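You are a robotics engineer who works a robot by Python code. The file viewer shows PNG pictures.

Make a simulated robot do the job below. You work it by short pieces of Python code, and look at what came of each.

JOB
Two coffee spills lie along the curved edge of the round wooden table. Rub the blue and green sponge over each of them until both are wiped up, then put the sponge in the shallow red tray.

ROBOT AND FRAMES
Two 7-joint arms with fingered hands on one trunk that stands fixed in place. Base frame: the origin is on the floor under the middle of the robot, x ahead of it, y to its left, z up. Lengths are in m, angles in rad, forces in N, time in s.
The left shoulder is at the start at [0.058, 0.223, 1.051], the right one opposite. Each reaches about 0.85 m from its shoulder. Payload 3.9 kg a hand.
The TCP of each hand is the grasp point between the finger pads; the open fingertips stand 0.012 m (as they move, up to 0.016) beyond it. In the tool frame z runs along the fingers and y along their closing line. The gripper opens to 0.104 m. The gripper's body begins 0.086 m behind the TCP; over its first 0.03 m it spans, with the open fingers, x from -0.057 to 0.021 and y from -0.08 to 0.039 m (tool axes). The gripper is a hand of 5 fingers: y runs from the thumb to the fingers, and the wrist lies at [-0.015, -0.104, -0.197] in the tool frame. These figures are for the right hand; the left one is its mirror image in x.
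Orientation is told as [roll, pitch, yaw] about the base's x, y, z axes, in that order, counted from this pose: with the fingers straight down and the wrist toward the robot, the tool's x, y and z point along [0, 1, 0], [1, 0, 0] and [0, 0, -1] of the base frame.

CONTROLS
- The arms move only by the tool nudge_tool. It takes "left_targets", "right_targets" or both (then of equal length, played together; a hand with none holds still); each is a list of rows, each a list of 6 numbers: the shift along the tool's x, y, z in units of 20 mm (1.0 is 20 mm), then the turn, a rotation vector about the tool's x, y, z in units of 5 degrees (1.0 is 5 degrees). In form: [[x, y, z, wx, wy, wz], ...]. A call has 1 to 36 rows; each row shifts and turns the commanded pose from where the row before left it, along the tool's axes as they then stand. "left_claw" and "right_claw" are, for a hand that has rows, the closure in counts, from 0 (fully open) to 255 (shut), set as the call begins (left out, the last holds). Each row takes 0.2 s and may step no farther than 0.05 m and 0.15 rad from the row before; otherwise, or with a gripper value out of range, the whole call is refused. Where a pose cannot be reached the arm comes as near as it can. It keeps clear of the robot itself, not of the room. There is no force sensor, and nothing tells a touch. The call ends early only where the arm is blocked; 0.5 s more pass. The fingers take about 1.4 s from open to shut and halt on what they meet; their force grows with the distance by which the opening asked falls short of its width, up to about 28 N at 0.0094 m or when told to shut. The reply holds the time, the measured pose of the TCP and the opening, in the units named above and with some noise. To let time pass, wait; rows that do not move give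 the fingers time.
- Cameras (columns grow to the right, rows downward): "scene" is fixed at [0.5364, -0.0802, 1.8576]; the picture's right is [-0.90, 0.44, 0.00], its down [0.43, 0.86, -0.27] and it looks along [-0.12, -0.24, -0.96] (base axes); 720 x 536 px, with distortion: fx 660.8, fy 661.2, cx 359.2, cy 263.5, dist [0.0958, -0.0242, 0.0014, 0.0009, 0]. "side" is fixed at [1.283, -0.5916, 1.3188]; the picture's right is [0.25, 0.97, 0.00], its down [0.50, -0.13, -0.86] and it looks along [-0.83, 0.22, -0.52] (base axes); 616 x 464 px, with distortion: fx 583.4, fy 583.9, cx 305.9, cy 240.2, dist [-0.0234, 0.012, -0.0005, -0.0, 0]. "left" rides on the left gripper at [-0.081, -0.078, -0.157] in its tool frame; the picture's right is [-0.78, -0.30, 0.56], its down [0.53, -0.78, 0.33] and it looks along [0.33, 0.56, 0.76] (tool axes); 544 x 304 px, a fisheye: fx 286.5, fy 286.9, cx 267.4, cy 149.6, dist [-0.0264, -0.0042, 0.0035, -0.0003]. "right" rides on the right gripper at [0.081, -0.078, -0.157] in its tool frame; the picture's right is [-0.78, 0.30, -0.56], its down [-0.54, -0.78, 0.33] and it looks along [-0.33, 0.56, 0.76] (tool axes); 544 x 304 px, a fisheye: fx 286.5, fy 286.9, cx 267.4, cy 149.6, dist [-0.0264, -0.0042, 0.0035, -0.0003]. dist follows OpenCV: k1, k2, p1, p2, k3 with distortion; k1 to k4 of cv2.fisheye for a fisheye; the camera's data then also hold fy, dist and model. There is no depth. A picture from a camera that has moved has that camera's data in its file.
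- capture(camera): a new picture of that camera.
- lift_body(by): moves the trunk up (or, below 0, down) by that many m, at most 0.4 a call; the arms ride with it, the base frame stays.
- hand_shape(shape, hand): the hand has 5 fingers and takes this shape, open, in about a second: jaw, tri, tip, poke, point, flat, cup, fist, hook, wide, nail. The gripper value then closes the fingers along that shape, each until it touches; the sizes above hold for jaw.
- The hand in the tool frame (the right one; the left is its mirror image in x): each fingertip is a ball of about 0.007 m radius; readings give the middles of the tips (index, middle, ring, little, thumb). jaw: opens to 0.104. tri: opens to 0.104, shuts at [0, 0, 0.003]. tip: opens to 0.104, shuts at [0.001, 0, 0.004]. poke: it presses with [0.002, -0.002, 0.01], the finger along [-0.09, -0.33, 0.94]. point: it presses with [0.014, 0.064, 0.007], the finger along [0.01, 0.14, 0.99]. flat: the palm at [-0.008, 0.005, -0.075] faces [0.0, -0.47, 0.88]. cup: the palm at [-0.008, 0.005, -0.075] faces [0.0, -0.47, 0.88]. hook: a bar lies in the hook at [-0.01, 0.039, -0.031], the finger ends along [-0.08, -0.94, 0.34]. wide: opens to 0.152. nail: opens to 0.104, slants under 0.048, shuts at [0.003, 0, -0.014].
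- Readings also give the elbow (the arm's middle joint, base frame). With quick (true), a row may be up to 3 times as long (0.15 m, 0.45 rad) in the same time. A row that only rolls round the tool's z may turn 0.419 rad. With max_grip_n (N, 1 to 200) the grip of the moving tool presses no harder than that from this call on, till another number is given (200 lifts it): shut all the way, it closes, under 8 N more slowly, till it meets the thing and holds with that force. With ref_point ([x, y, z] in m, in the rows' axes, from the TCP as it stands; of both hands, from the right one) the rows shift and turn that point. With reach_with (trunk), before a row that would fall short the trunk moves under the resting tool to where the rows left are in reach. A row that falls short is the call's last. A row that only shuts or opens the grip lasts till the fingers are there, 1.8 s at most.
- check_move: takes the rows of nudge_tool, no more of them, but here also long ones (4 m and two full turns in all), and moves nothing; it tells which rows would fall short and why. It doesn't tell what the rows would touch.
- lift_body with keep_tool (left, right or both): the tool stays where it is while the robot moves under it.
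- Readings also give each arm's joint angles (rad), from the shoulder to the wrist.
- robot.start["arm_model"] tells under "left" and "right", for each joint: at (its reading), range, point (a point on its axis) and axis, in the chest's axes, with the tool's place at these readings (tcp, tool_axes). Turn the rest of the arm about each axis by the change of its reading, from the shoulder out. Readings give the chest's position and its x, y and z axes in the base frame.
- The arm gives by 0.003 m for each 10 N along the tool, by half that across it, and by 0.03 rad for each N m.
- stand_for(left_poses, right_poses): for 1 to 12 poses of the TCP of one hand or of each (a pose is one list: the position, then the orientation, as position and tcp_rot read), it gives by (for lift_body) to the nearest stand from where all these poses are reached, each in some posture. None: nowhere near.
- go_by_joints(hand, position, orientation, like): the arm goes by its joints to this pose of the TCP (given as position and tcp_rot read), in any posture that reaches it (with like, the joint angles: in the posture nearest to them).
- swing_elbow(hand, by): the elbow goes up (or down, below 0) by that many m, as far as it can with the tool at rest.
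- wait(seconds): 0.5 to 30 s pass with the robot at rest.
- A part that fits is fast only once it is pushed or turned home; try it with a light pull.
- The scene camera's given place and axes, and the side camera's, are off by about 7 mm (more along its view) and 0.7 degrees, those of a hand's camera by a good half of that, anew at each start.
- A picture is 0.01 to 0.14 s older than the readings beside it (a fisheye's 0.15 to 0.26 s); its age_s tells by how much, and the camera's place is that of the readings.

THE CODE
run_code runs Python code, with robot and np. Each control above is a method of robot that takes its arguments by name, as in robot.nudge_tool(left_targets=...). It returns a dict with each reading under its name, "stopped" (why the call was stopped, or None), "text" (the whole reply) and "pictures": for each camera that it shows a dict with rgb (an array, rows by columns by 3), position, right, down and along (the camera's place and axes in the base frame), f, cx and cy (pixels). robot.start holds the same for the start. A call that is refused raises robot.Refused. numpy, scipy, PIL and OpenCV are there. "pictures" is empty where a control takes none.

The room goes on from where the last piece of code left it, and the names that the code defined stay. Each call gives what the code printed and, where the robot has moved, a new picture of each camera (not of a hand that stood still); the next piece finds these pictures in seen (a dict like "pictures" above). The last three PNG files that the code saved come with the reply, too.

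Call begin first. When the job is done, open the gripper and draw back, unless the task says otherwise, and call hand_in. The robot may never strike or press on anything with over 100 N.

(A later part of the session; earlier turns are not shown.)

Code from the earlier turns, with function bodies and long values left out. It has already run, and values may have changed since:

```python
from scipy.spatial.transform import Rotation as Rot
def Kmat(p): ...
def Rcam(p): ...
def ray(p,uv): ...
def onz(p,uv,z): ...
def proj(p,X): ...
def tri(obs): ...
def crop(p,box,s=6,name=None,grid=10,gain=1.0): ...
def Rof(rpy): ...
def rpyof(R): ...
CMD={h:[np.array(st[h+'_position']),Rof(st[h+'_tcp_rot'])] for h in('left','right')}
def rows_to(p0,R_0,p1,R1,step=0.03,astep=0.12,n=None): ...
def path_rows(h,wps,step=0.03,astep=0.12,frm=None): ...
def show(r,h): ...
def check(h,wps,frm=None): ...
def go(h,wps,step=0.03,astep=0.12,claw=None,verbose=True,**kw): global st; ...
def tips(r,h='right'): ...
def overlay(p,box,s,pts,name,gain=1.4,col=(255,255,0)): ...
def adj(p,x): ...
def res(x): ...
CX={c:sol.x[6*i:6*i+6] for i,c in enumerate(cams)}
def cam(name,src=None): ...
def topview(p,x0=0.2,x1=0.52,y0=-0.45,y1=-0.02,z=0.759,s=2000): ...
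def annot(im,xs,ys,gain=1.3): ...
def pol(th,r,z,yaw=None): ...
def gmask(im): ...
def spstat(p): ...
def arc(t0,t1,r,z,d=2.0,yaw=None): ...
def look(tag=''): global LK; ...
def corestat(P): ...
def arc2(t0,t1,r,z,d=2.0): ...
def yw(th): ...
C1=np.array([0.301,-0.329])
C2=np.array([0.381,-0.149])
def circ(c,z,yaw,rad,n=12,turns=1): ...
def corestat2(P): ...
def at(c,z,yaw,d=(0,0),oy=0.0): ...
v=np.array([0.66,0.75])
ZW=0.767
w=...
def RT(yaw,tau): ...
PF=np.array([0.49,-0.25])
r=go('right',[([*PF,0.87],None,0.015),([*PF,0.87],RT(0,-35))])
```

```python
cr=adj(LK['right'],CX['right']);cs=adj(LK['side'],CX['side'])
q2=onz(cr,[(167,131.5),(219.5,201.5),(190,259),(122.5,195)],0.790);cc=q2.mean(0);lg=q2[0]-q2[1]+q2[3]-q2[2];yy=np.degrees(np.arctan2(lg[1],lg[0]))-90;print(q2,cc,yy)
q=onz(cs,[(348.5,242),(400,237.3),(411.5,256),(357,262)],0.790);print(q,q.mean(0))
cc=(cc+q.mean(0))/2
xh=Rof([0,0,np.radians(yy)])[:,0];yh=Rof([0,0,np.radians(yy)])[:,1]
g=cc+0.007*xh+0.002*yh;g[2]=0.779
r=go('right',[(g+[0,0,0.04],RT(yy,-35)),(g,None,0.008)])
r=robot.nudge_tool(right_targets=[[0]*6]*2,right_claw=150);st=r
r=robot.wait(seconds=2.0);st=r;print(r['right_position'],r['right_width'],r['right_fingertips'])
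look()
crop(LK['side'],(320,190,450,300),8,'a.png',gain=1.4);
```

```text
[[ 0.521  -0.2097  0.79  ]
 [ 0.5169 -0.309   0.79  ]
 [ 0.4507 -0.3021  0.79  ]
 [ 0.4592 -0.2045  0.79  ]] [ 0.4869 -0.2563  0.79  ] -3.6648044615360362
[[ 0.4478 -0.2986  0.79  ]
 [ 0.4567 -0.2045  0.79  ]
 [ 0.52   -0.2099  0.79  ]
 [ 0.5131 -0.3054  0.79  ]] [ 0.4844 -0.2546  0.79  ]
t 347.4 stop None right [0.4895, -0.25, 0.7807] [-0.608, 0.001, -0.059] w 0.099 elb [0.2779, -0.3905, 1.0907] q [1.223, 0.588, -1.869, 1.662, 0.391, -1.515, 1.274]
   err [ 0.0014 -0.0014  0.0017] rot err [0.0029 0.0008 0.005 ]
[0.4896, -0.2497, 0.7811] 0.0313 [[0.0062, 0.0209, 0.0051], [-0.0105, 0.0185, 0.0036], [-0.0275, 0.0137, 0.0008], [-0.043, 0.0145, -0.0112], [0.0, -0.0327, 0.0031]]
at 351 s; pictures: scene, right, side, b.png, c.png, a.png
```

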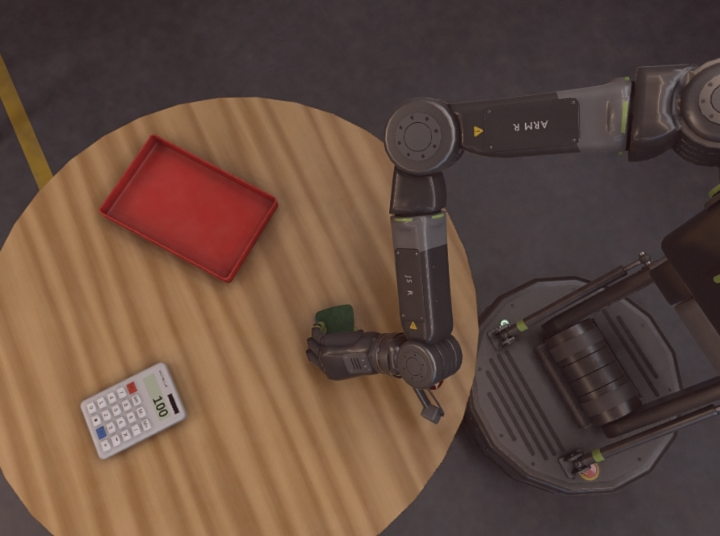

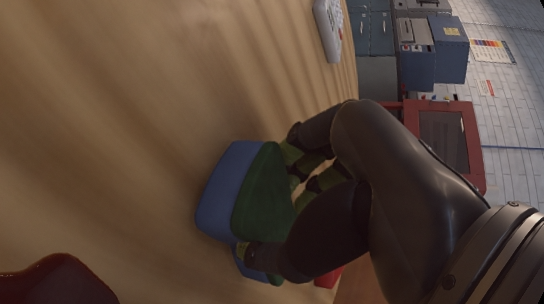

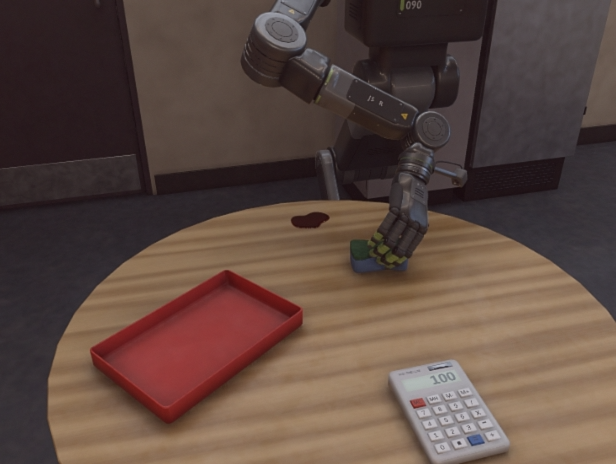

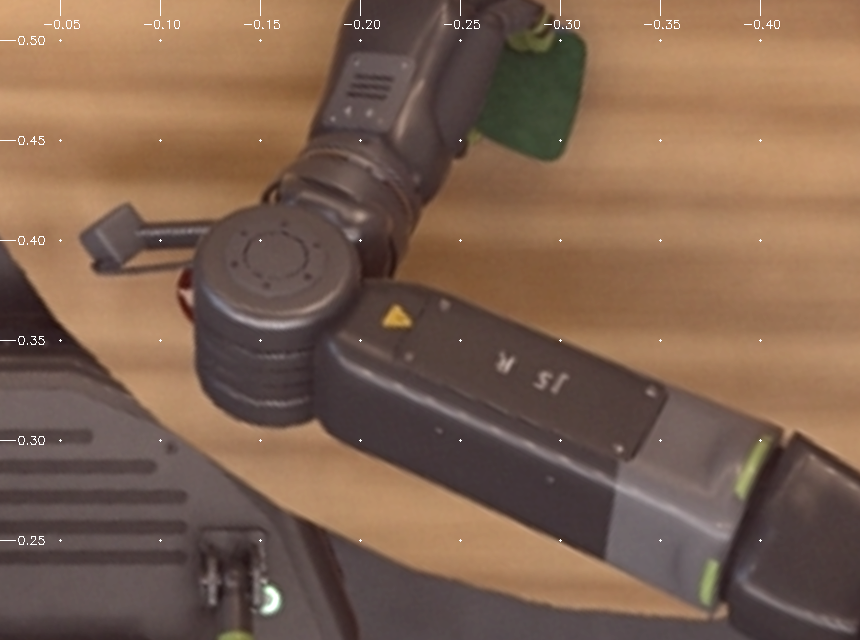

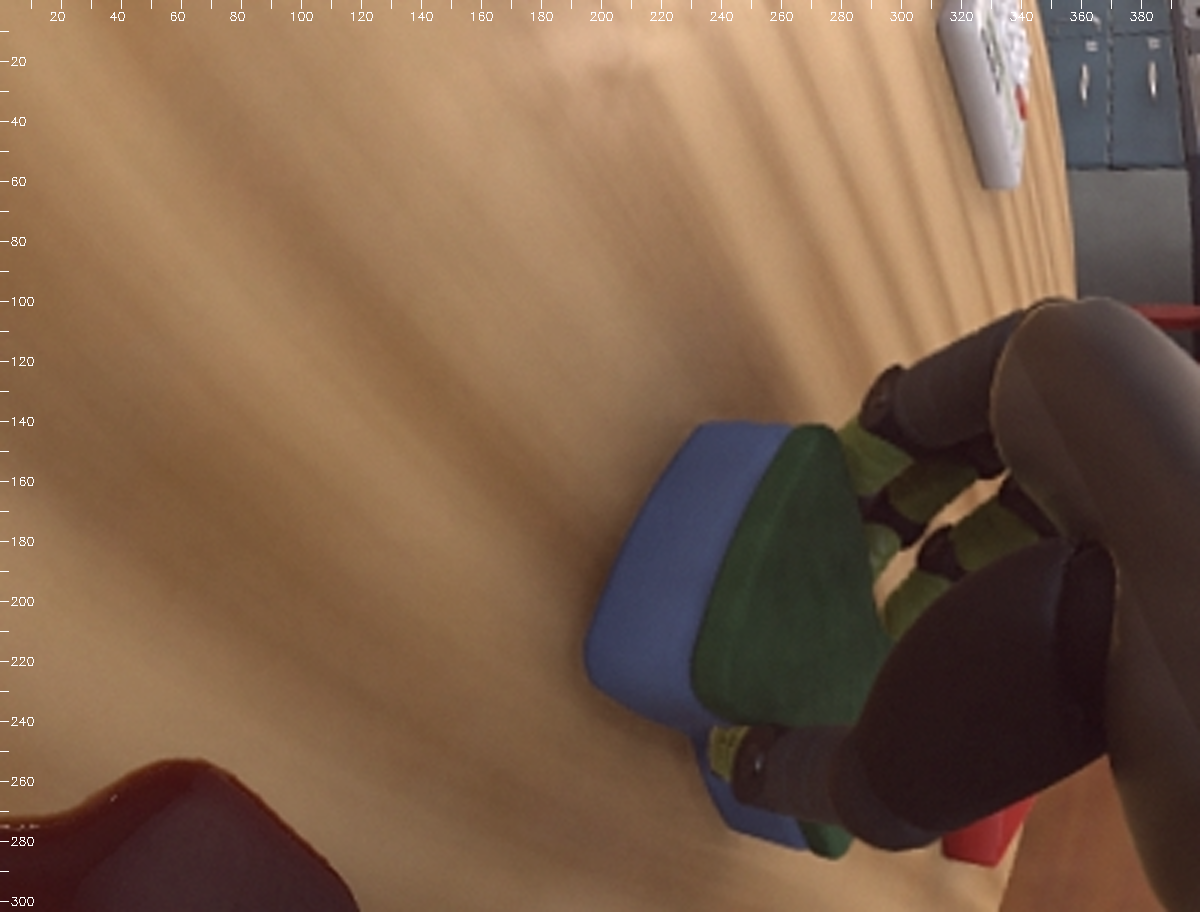

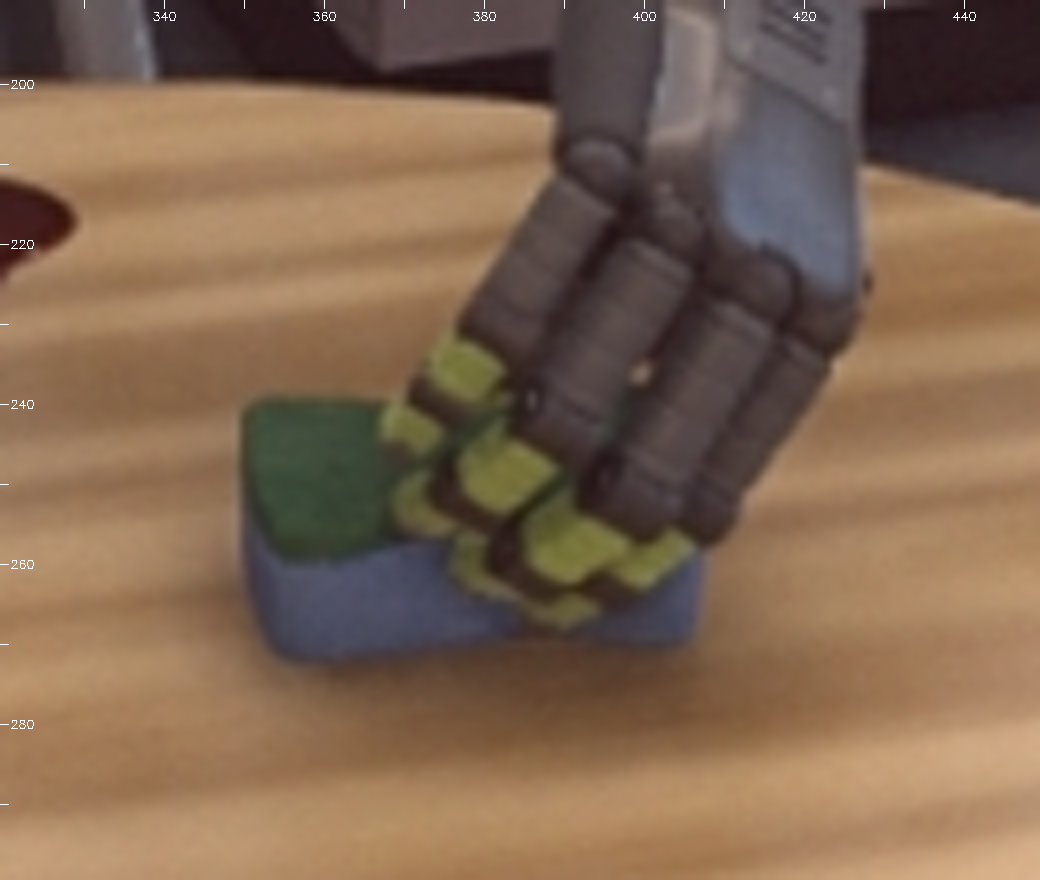

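```python
r=go('right',[(g+[0,0,0.08],None,0.012),(g+[0,0,0.08],RT(yy,55)),(g*[1,1,0]+[0,0,0.824],None,0.008)])
print(r['right_width'],r['right_fingertips'])
look()
crop(LK['side'],(290,170,450,300),7,'a.png',gain=1.4);
```

```text
t 357.7 stop None right [0.4897, -0.2491, 0.825] [0.959, 0.001, -0.064] w 0.0314 elb [0.1153, -0.5017, 1.0551] q [0.56, 1.07, -1.018, 1.511, 2.423, -0.335, -0.274]
   err [ 0.0016 -0.0005  0.001 ] rot err [-0.0009  0.0011 -0.    ]
0.0314 [[0.0062, 0.0209, 0.0051], [-0.0105, 0.0185, 0.0036], [-0.0275, 0.0137, 0.0008], [-0.043, 0.0145, -0.0112], [0.0006, -0.0337, 0.0025]]
at 358 s; pictures: scene, right, side, b.png, c.png, a.png
```

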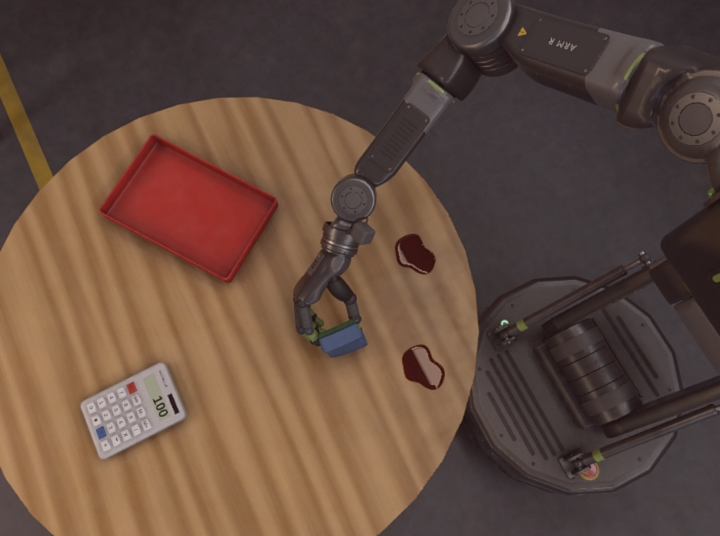

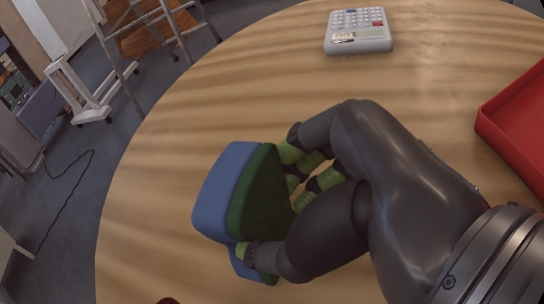

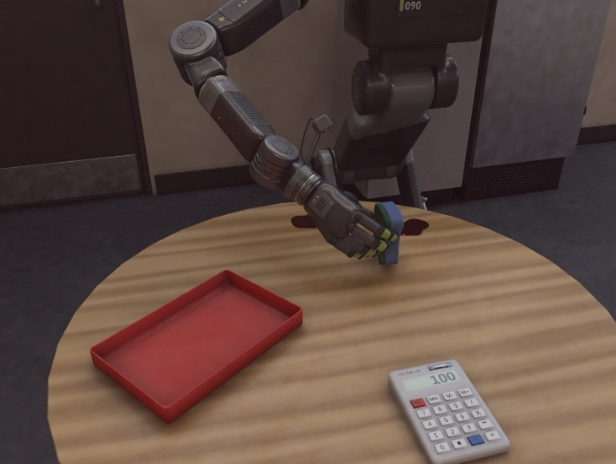

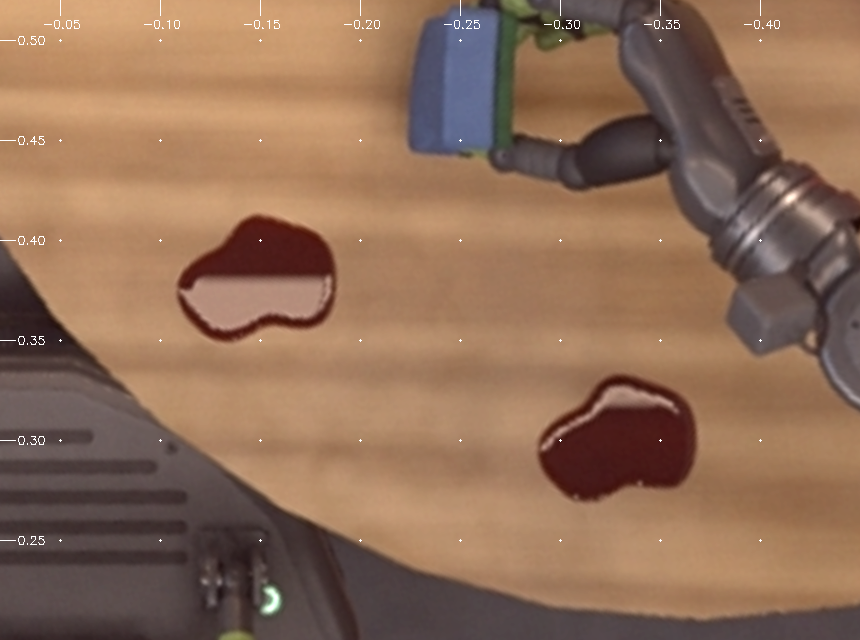

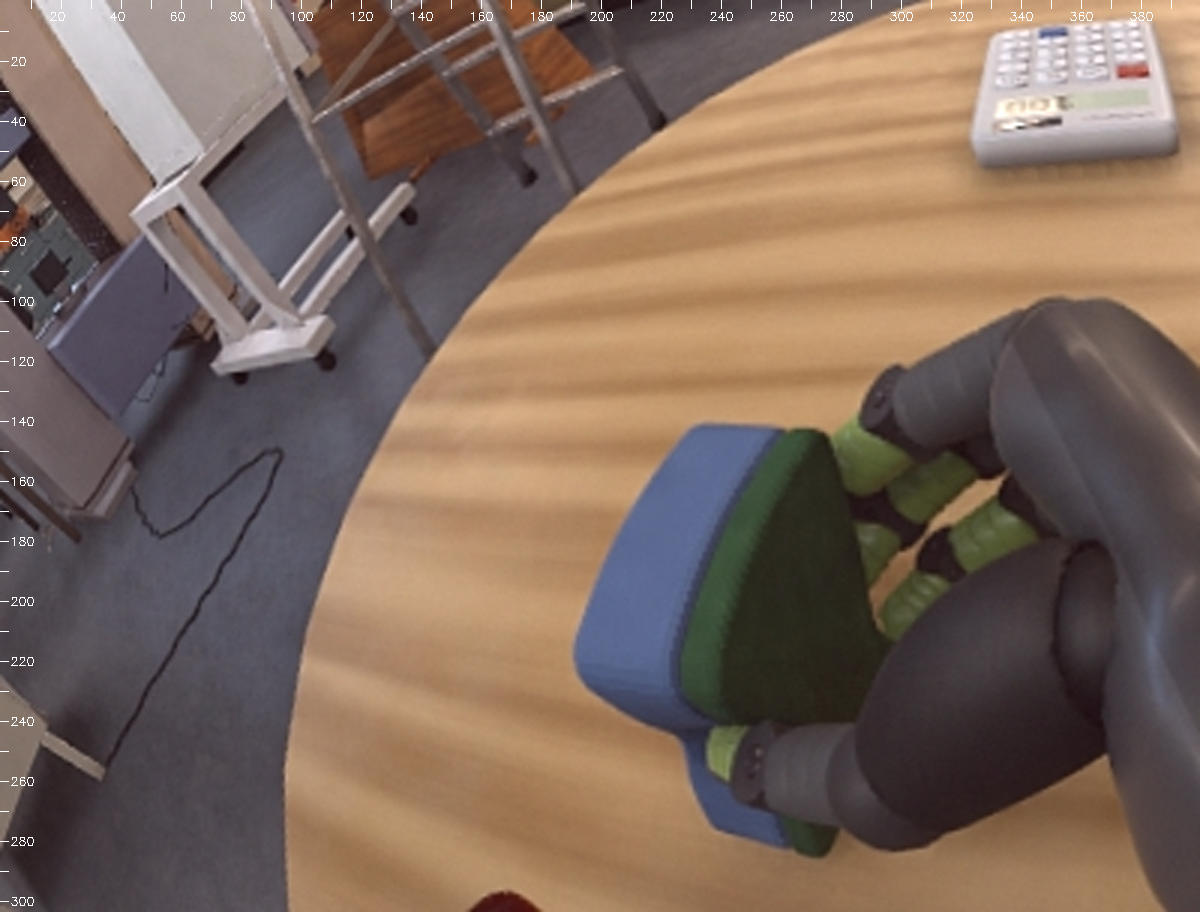

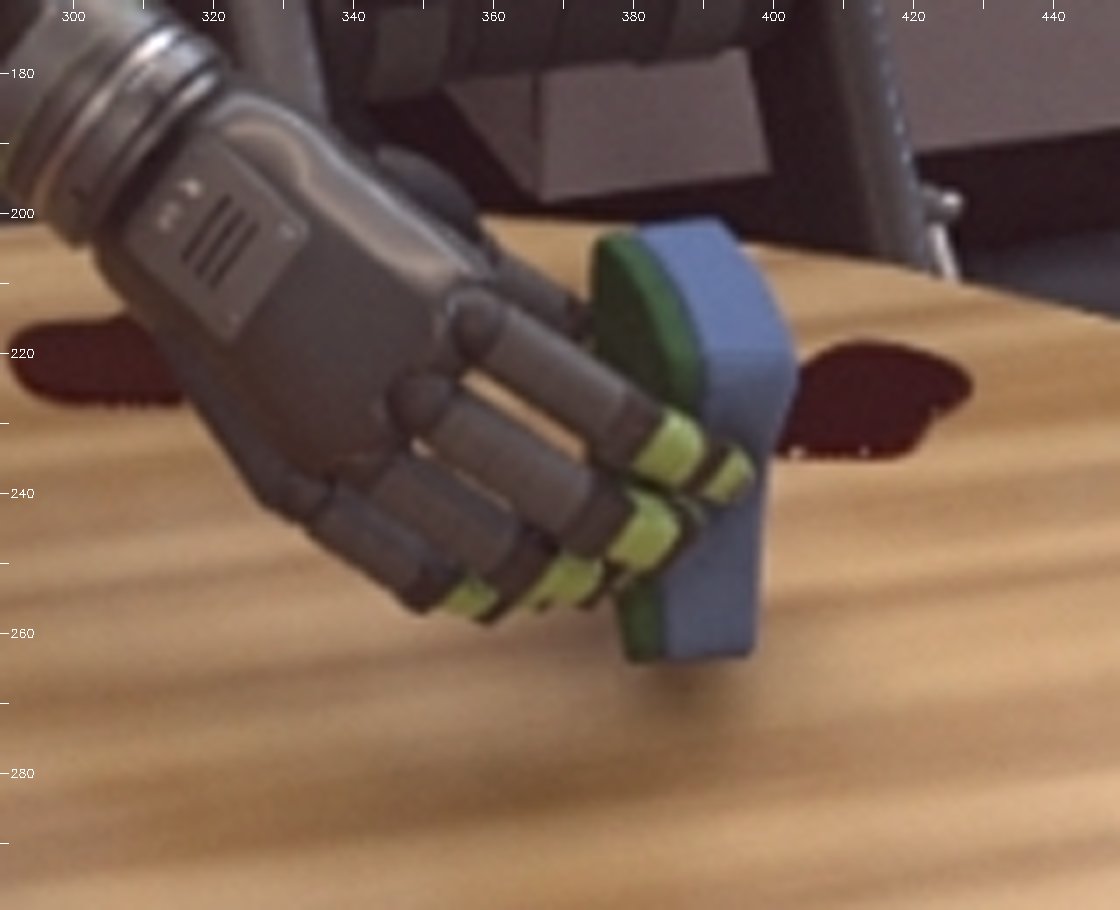

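```python
r=go('right',[(g*[1,1,0]+[0,0,0.8105],None,0.004)])
for c in(125,100,75,40,0):
    r=robot.nudge_tool(right_targets=[[0]*6]*2,right_claw=c);st=r
r=robot.wait(seconds=0.8);st=r;print(r['right_width'],r['right_fingertips'])
p,R=CMD['right']
r=go('right',[(p-0.07*R[:,2],None,0.012),(p-0.07*R[:,2]+[0,0,0.07],None)])
look()
crop(LK['side'],(290,170,450,300),7,'a.png',gain=1.4);
```

```text
t 358.8 stop None right [0.4902, -0.2513, 0.8126] [0.96, 0.001, -0.064] w 0.0314 elb [0.1121, -0.4953, 1.047] q [0.525, 1.04, -0.983, 1.475, 2.431, -0.353, -0.316]
   err [ 0.0021 -0.0027  0.0021] rot err [ 0.0001  0.001  -0.    ]
0.102 [[0.006, 0.0578, 0.0029], [-0.0103, 0.059, 0.0043], [-0.0279, 0.0592, 0.0002], [-0.0432, 0.0571, -0.019], [-0.0009, -0.0599, 0.0015]]
t 367.9 stop None right [0.4845, -0.3076, 0.9235] [0.96, 0.002, -0.066] w 0.102 elb [0.0848, -0.5309, 1.1149] q [0.614, 1.285, -0.918, 1.616, 2.393, -0.482, -0.094]
   err [ 0.0001 -0.0018  0.0028] rot err [ 0.0002  0.002  -0.002 ]
at 368 s; pictures: scene, right, side, b.png, c.png, a.png
```

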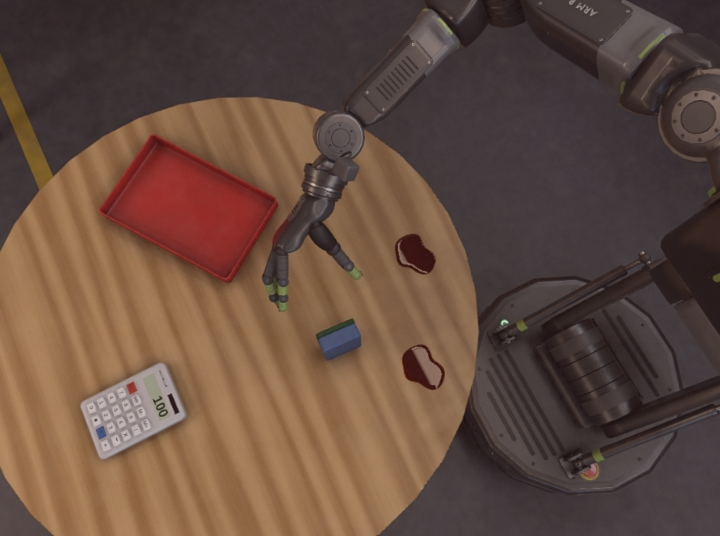

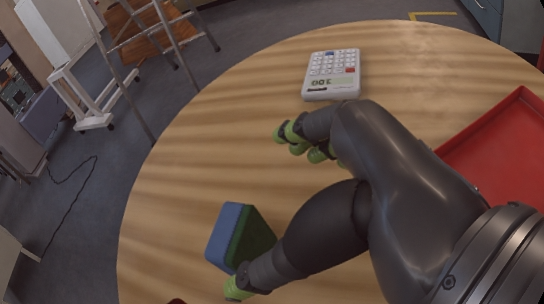

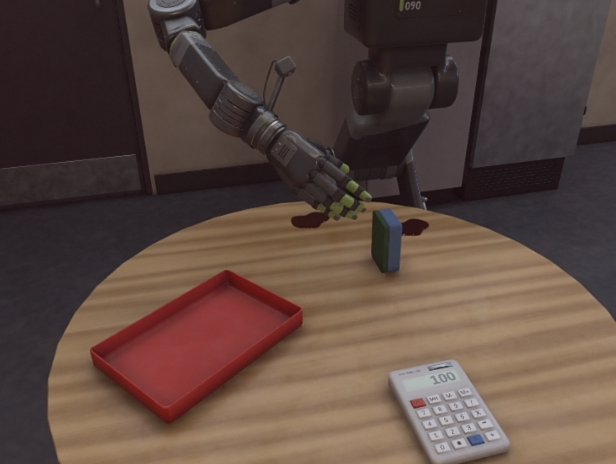

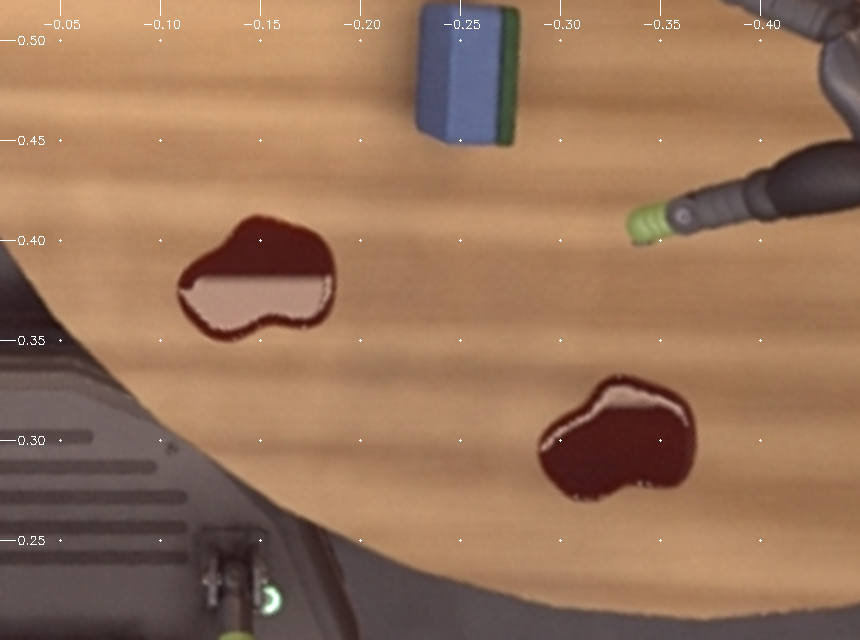

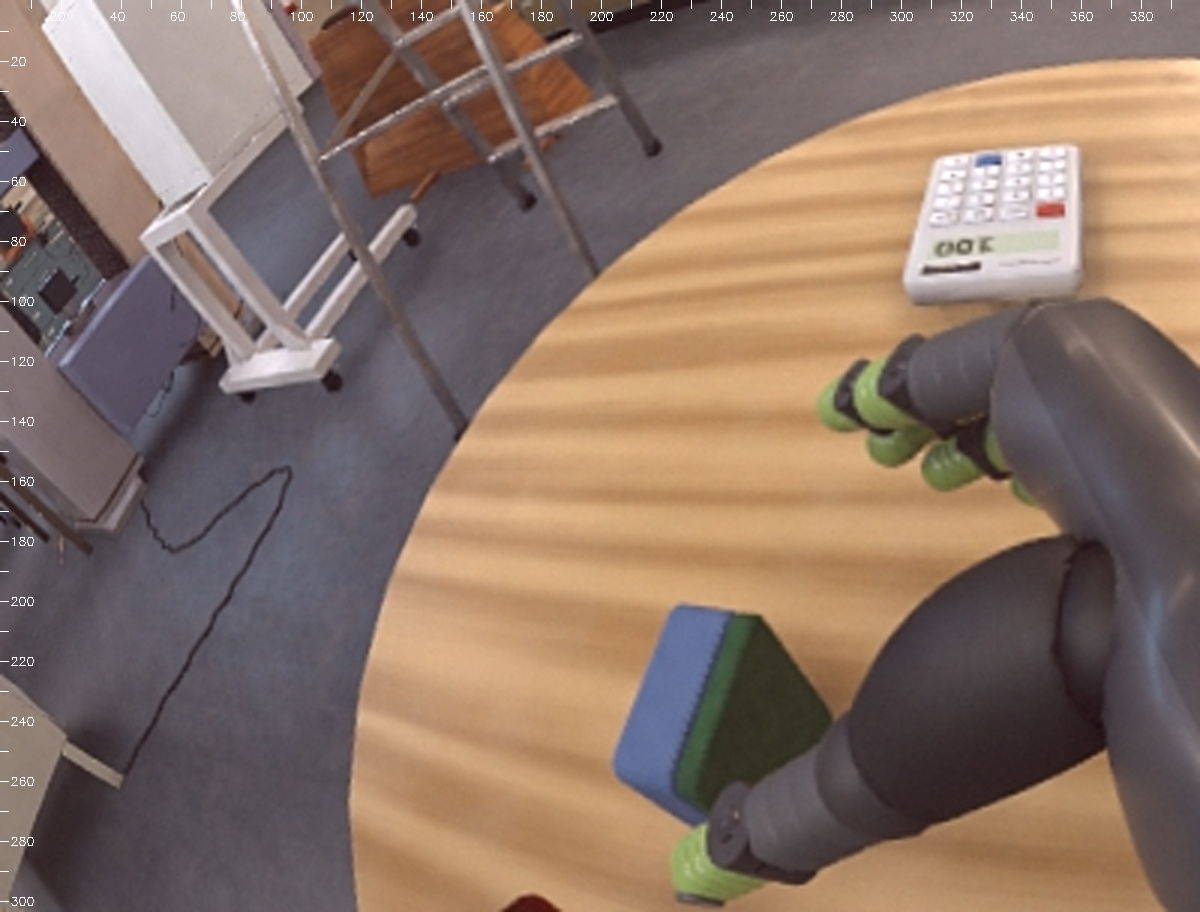

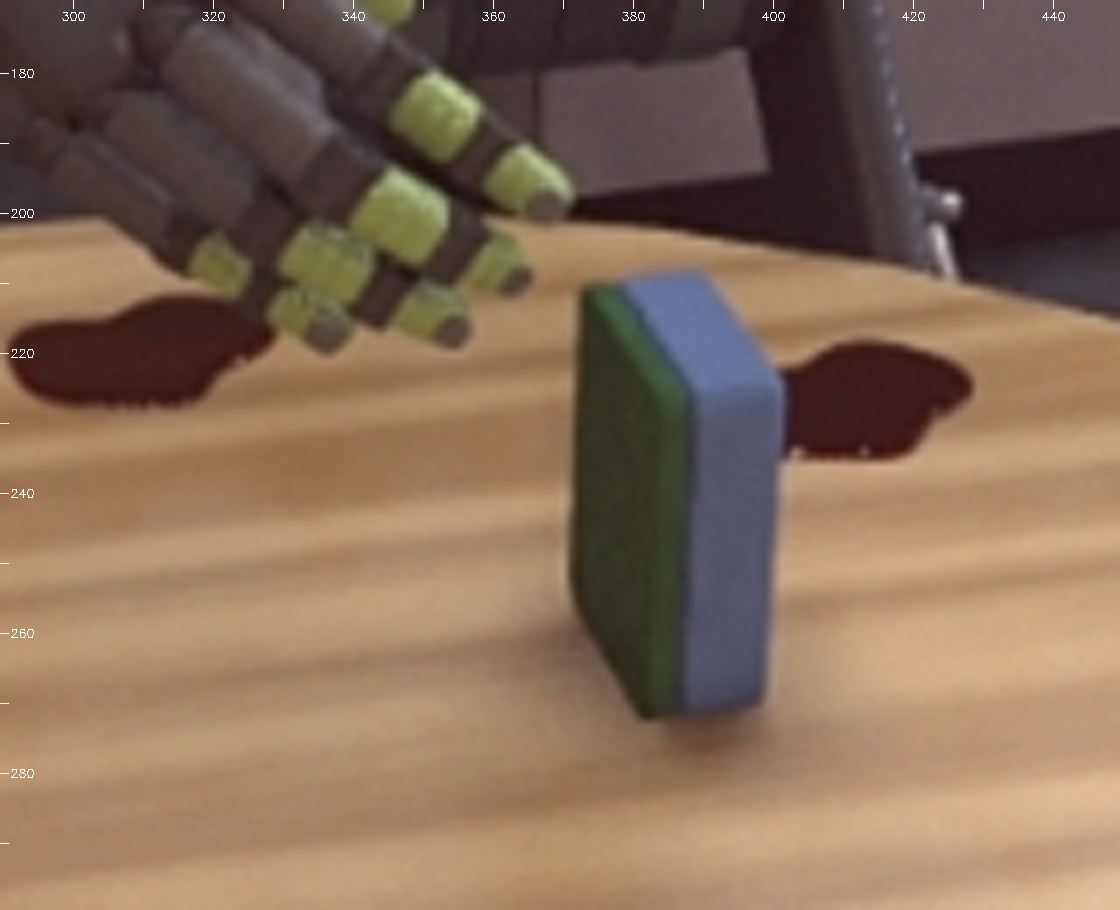

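```python
cq=adj(LK['scene'],CX['scene'])
uv=proj(cq,[[0.517,-0.244,0.759],[0.516,-0.280,0.759],[0.447,-0.277,0.759],[0.448,-0.244,0.759]])
q=onz(cq,uv,0.853);print(q,q.mean(0))
cs=adj(LK['side'],CX['side']);print(onz(cs,[(372.5,210),(389.5,207.5),(402,224),(384,226)],0.853))
cc=q.mean(0);yy=-2.0
R=RT(yy,-55);xh=Rof([0,0,np.radians(yy)])[:,0];yh=Rof([0,0,np.radians(yy)])[:,1]
g=cc+0.006*xh+0.003*yh;g[2]=0.806
wps=[([0.487,-0.25,0.94],RT(yy,0)),(g*[1,1,0]+[0,0.06,0.93],R),(g-0.07*R[:,2],None)]
r=check('right',wps+[(g,None)])
if 'every row' in r['text']:
    r=go('right',wps)
    look()
    crop(LK['side'],(350,150,540,300),6,'a.png',gain=1.4);
```

```text
[[ 0.5187 -0.2299  0.853 ]
 [ 0.5178 -0.2628  0.853 ]
 [ 0.4546 -0.2601  0.853 ]
 [ 0.4555 -0.2299  0.853 ]] [ 0.4866 -0.2457  0.853 ]
[[ 0.4564 -0.2603  0.853 ]
 [ 0.4556 -0.2287  0.853 ]
 [ 0.5154 -0.2306  0.853 ]
 [ 0.5138 -0.2616  0.853 ]]
every row is in reach
right fingertips at the last pose, as now bent (base frame): [[0.549, -0.243, 0.802], [0.55, -0.253, 0.815], [0.551, -0.26, 0.831], [0.548, -0.253, 0.854], [0.431, -0.241, 0.807]]
t 373.0 stop None right [0.491, -0.1825, 0.8498] [-0.959, -0.001, -0.03] w 0.102 elb [0.3243, -0.2894, 1.1151] q [1.349, 0.262, -1.974, 1.555, 0.51, -1.88, 1.157]
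   err [-0.0008 -0.      0.0036] rot err [ 0.0009 -0.001   0.0049]
at 373 s; pictures: scene, right, side, b.png, c.png, a.png
```

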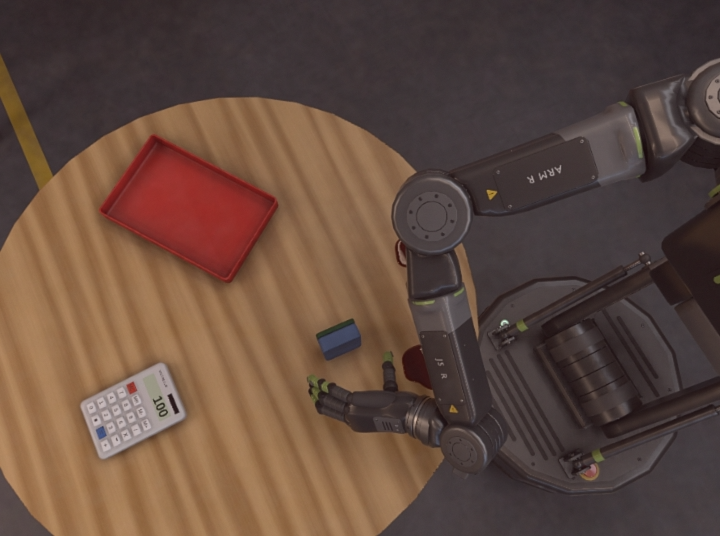

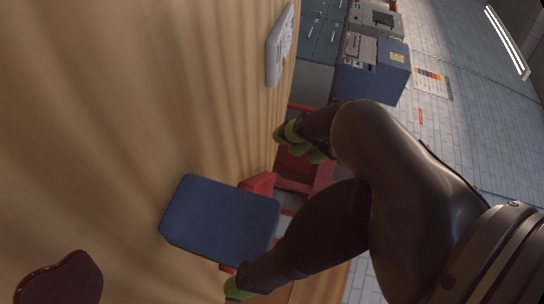

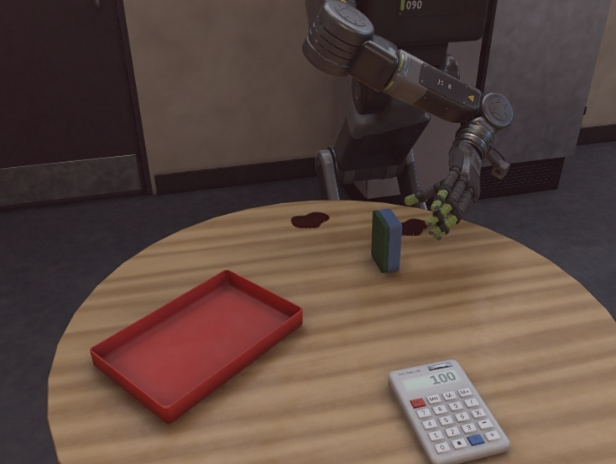

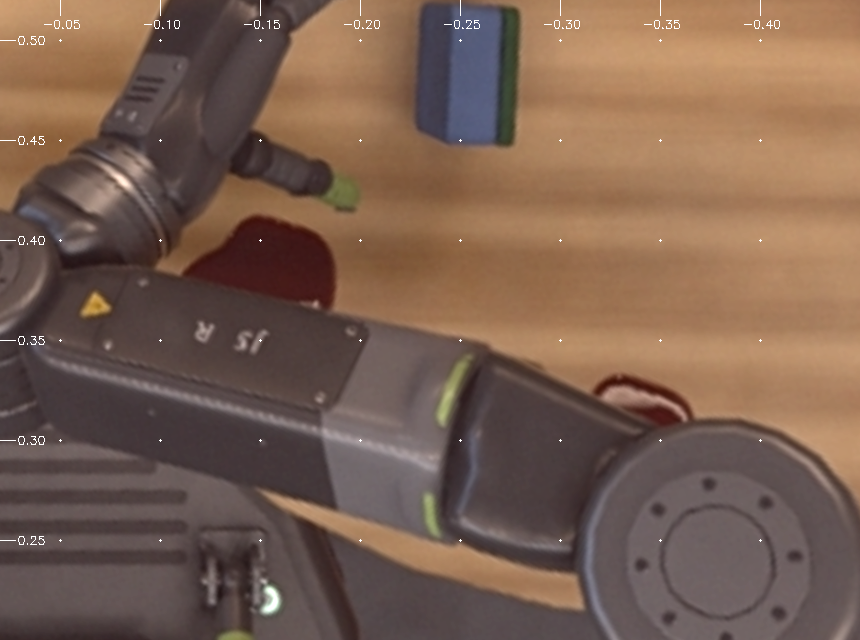

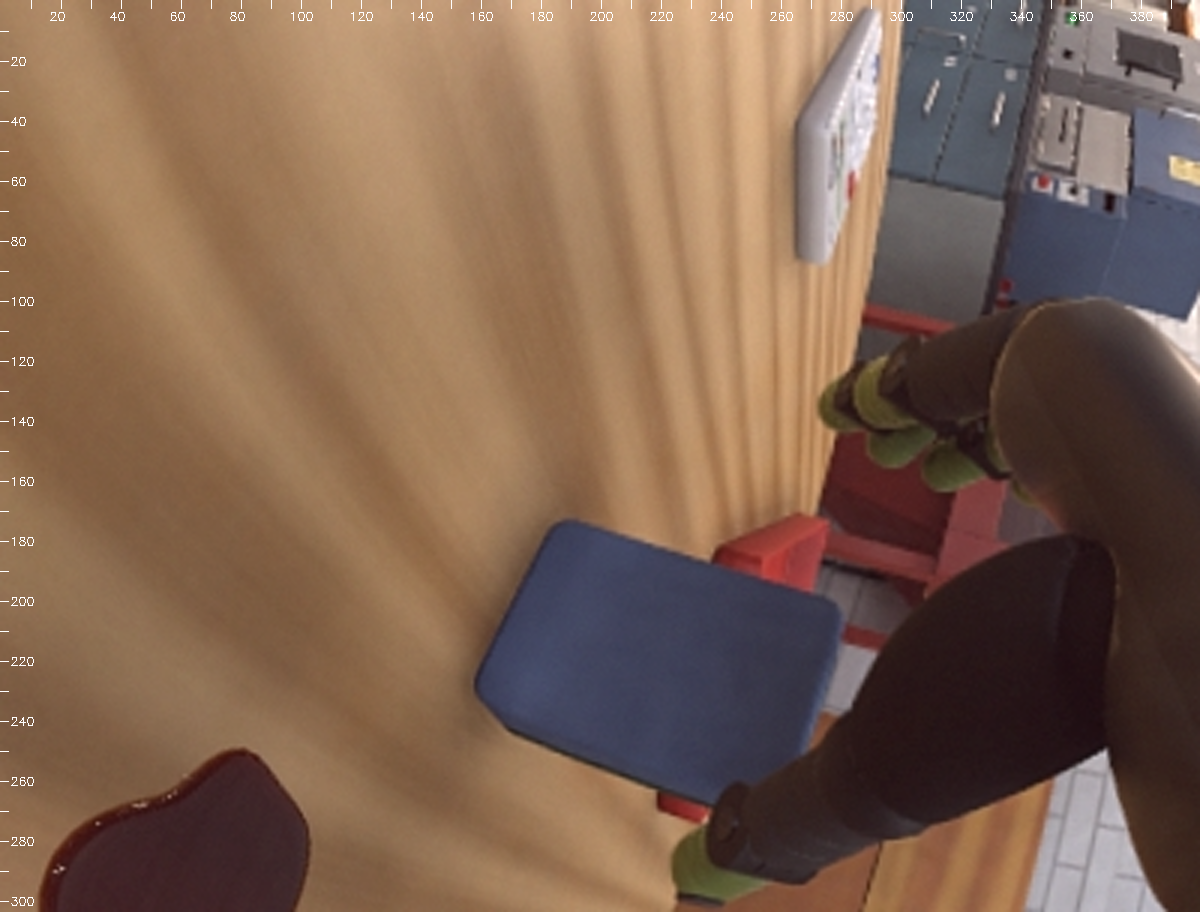

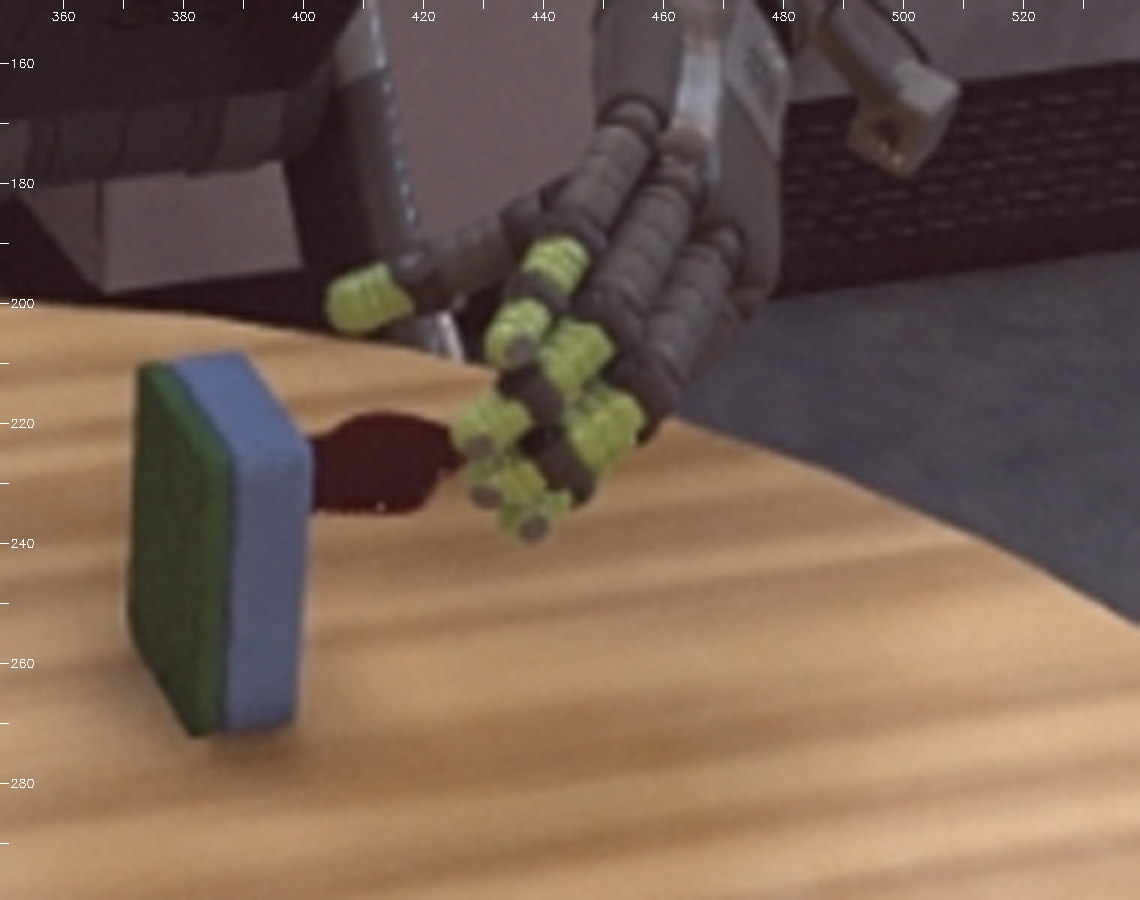

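```python
g=g+[-0.001,0.002,0]
r=go('right',[(g,None,0.01)])
r=robot.nudge_tool(right_targets=[[0]*6]*2,right_claw=150);st=r
r=robot.wait(seconds=2.0);st=r;print(r['right_position'],r['right_width'],r['right_fingertips'])
if 0.02<r['right_width']<0.06:
    r=go('right',[(g+[0,0,0.04],None,0.01),(g+[0,0,0.04],RT(yy,30)),(g*[1,1,0]+[0,0,0.80],None,0.008)])
print(r['right_width'],r['right_fingertips'])
look()
crop(LK['side'],(290,170,450,300),7,'a.png',gain=1.4);
```

```text
t 374.9 stop None right [0.4888, -0.2395, 0.8078] [-0.959, 0.0, -0.032] w 0.102 elb [0.3152, -0.3266, 1.099] q [1.304, 0.372, -2.044, 1.557, 0.436, -1.77, 1.197]
   err [-0.     -0.0017  0.0018] rot err [ 0.0009 -0.      0.0029]
[0.4892, -0.2396, 0.808] 0.0286 [[0.0059, 0.0193, 0.0059], [-0.0115, 0.0174, 0.0041], [-0.0285, 0.0138, 0.0013], [-0.0433, 0.0127, -0.0114], [0.0025, -0.0335, 0.0034]]
t 383.8 stop None right [0.4884, -0.2394, 0.8026] [0.529, 0.003, -0.035] w 0.0284 elb [0.1686, -0.5023, 1.1199] q [1.127, 1.082, -1.705, 1.686, 0.873, -0.279, 1.244]
   err [-0.0004 -0.0016  0.0026] rot err [ 0.0055  0.0028 -0.0001]
0.0284 [[0.0059, 0.0193, 0.0059], [-0.0115, 0.0174, 0.0041], [-0.0285, 0.0138, 0.0013], [-0.0433, 0.0127, -0.0114], [0.0026, -0.0344, 0.0027]]
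at 384 s; pictures: scene, right, side, b.png, c.png, a.png
```

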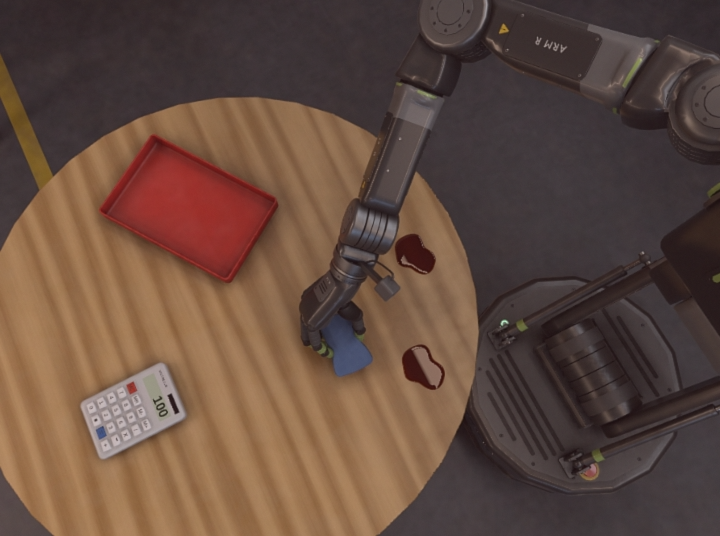

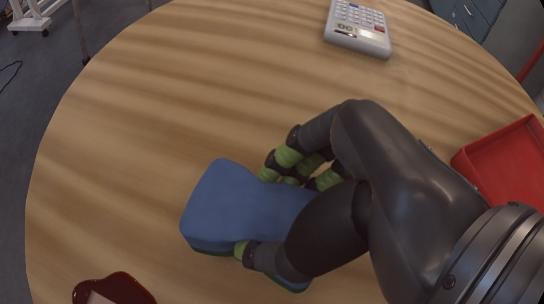

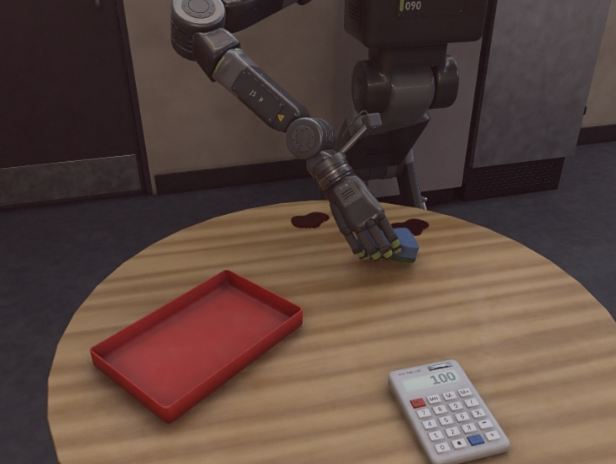

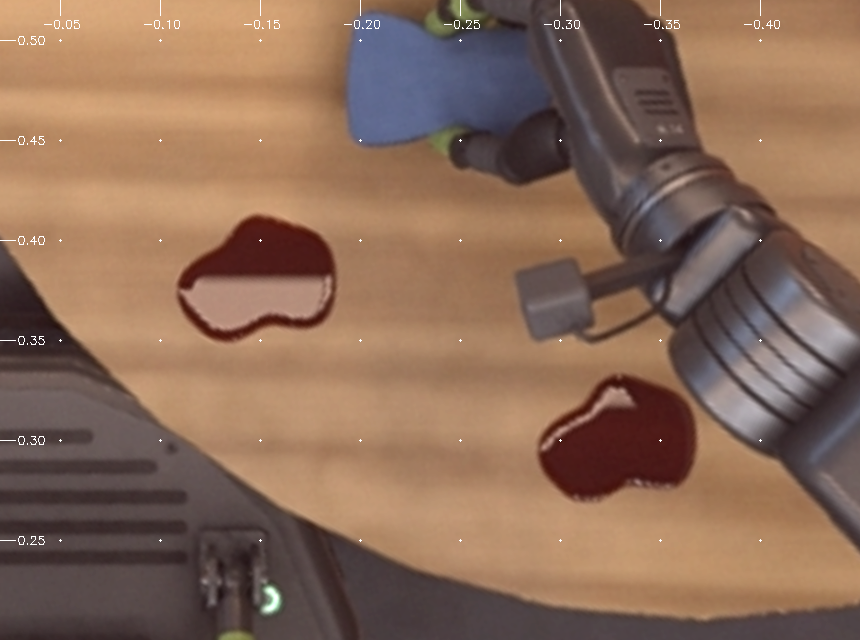

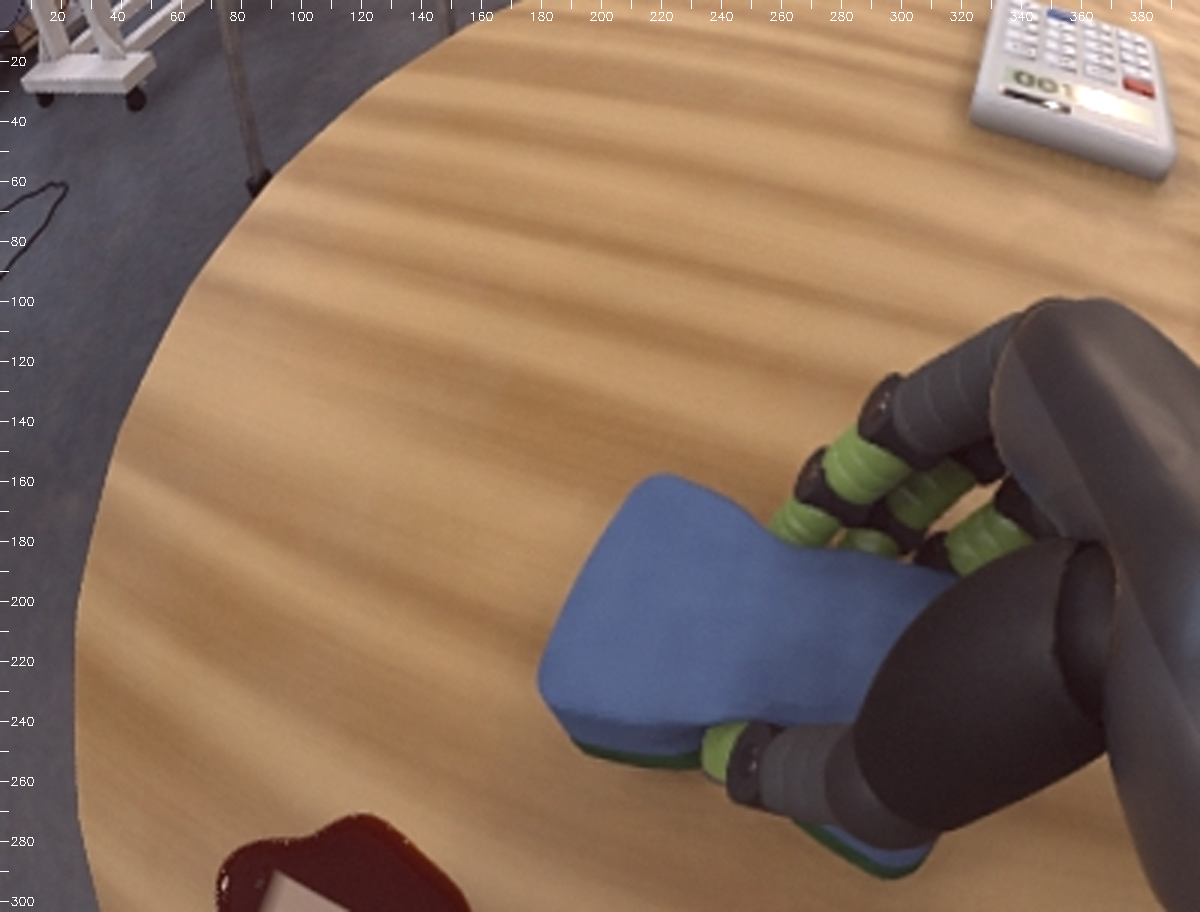

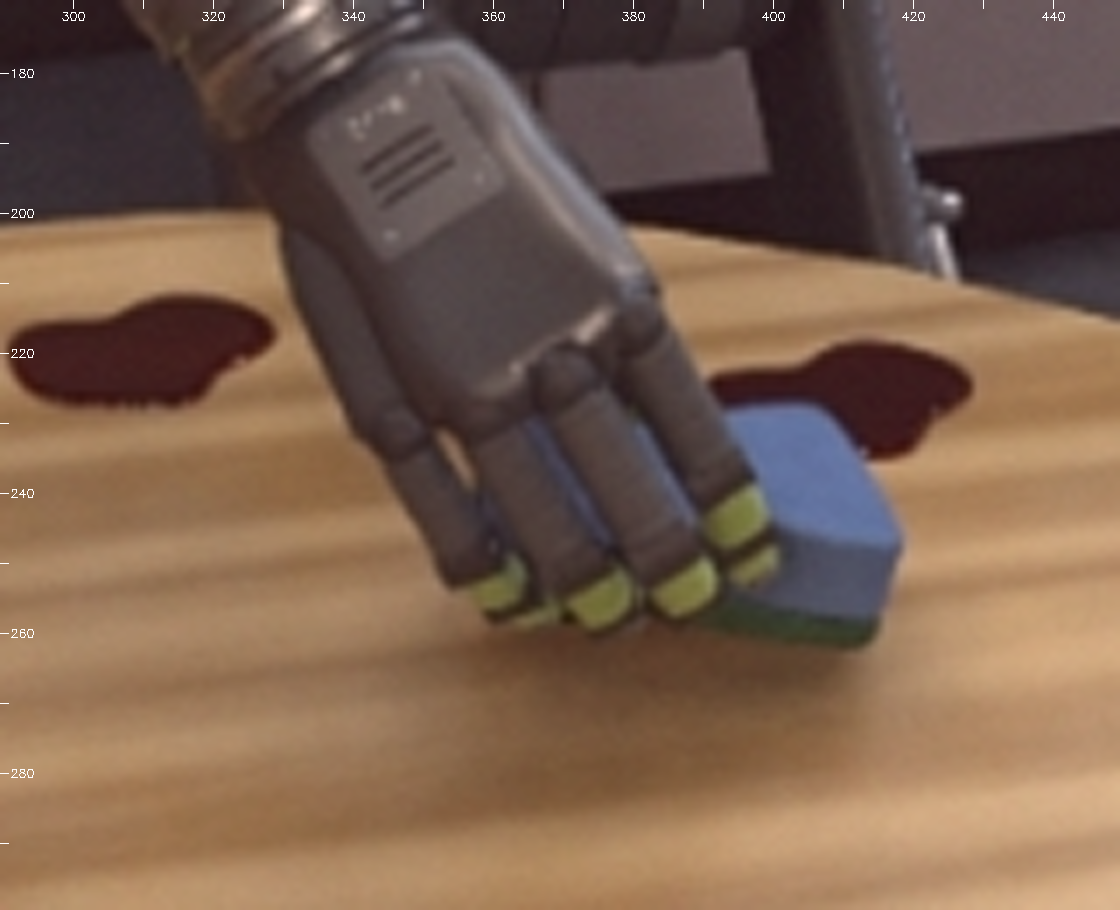

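```python
r=go('right',[(g*[1,1,0]+[0,0,0.7855],None,0.004)])
for c in(110,70,0):
    r=robot.nudge_tool(right_targets=[[0]*6]*2,right_claw=c);st=r
r=robot.wait(seconds=0.8);st=r
r=go('right',[(g*[1,1,0]+[0,0,0.86],None,0.015),(g*[1,1,0]+[0,0,0.86],RT(yy,0))])
look()
crop(LK['side'],(320,190,450,300),8,'a.png',gain=1.4);
```

```text
t 385.3 stop None right [0.4887, -0.2402, 0.787] [0.529, 0.003, -0.035] w 0.0284 elb [0.1694, -0.4976, 1.1119] q [1.086, 1.063, -1.688, 1.655, 0.84, -0.262, 1.26]
   err [-0.0001 -0.0024  0.0015] rot err [ 0.0055  0.0028 -0.0001]
t 396.3 stop None right [0.491, -0.2383, 0.8618] [0.0, -0.001, -0.036] w 0.0983 elb [0.2113, -0.4854, 1.153] q [1.374, 0.974, -1.749, 1.925, 0.668, -1.019, 1.311]
   err [ 0.0022 -0.0005  0.0018] rot err [-0.     -0.001  -0.0011]
at 396 s; pictures: scene, right, side, b.png, c.png, a.png
```

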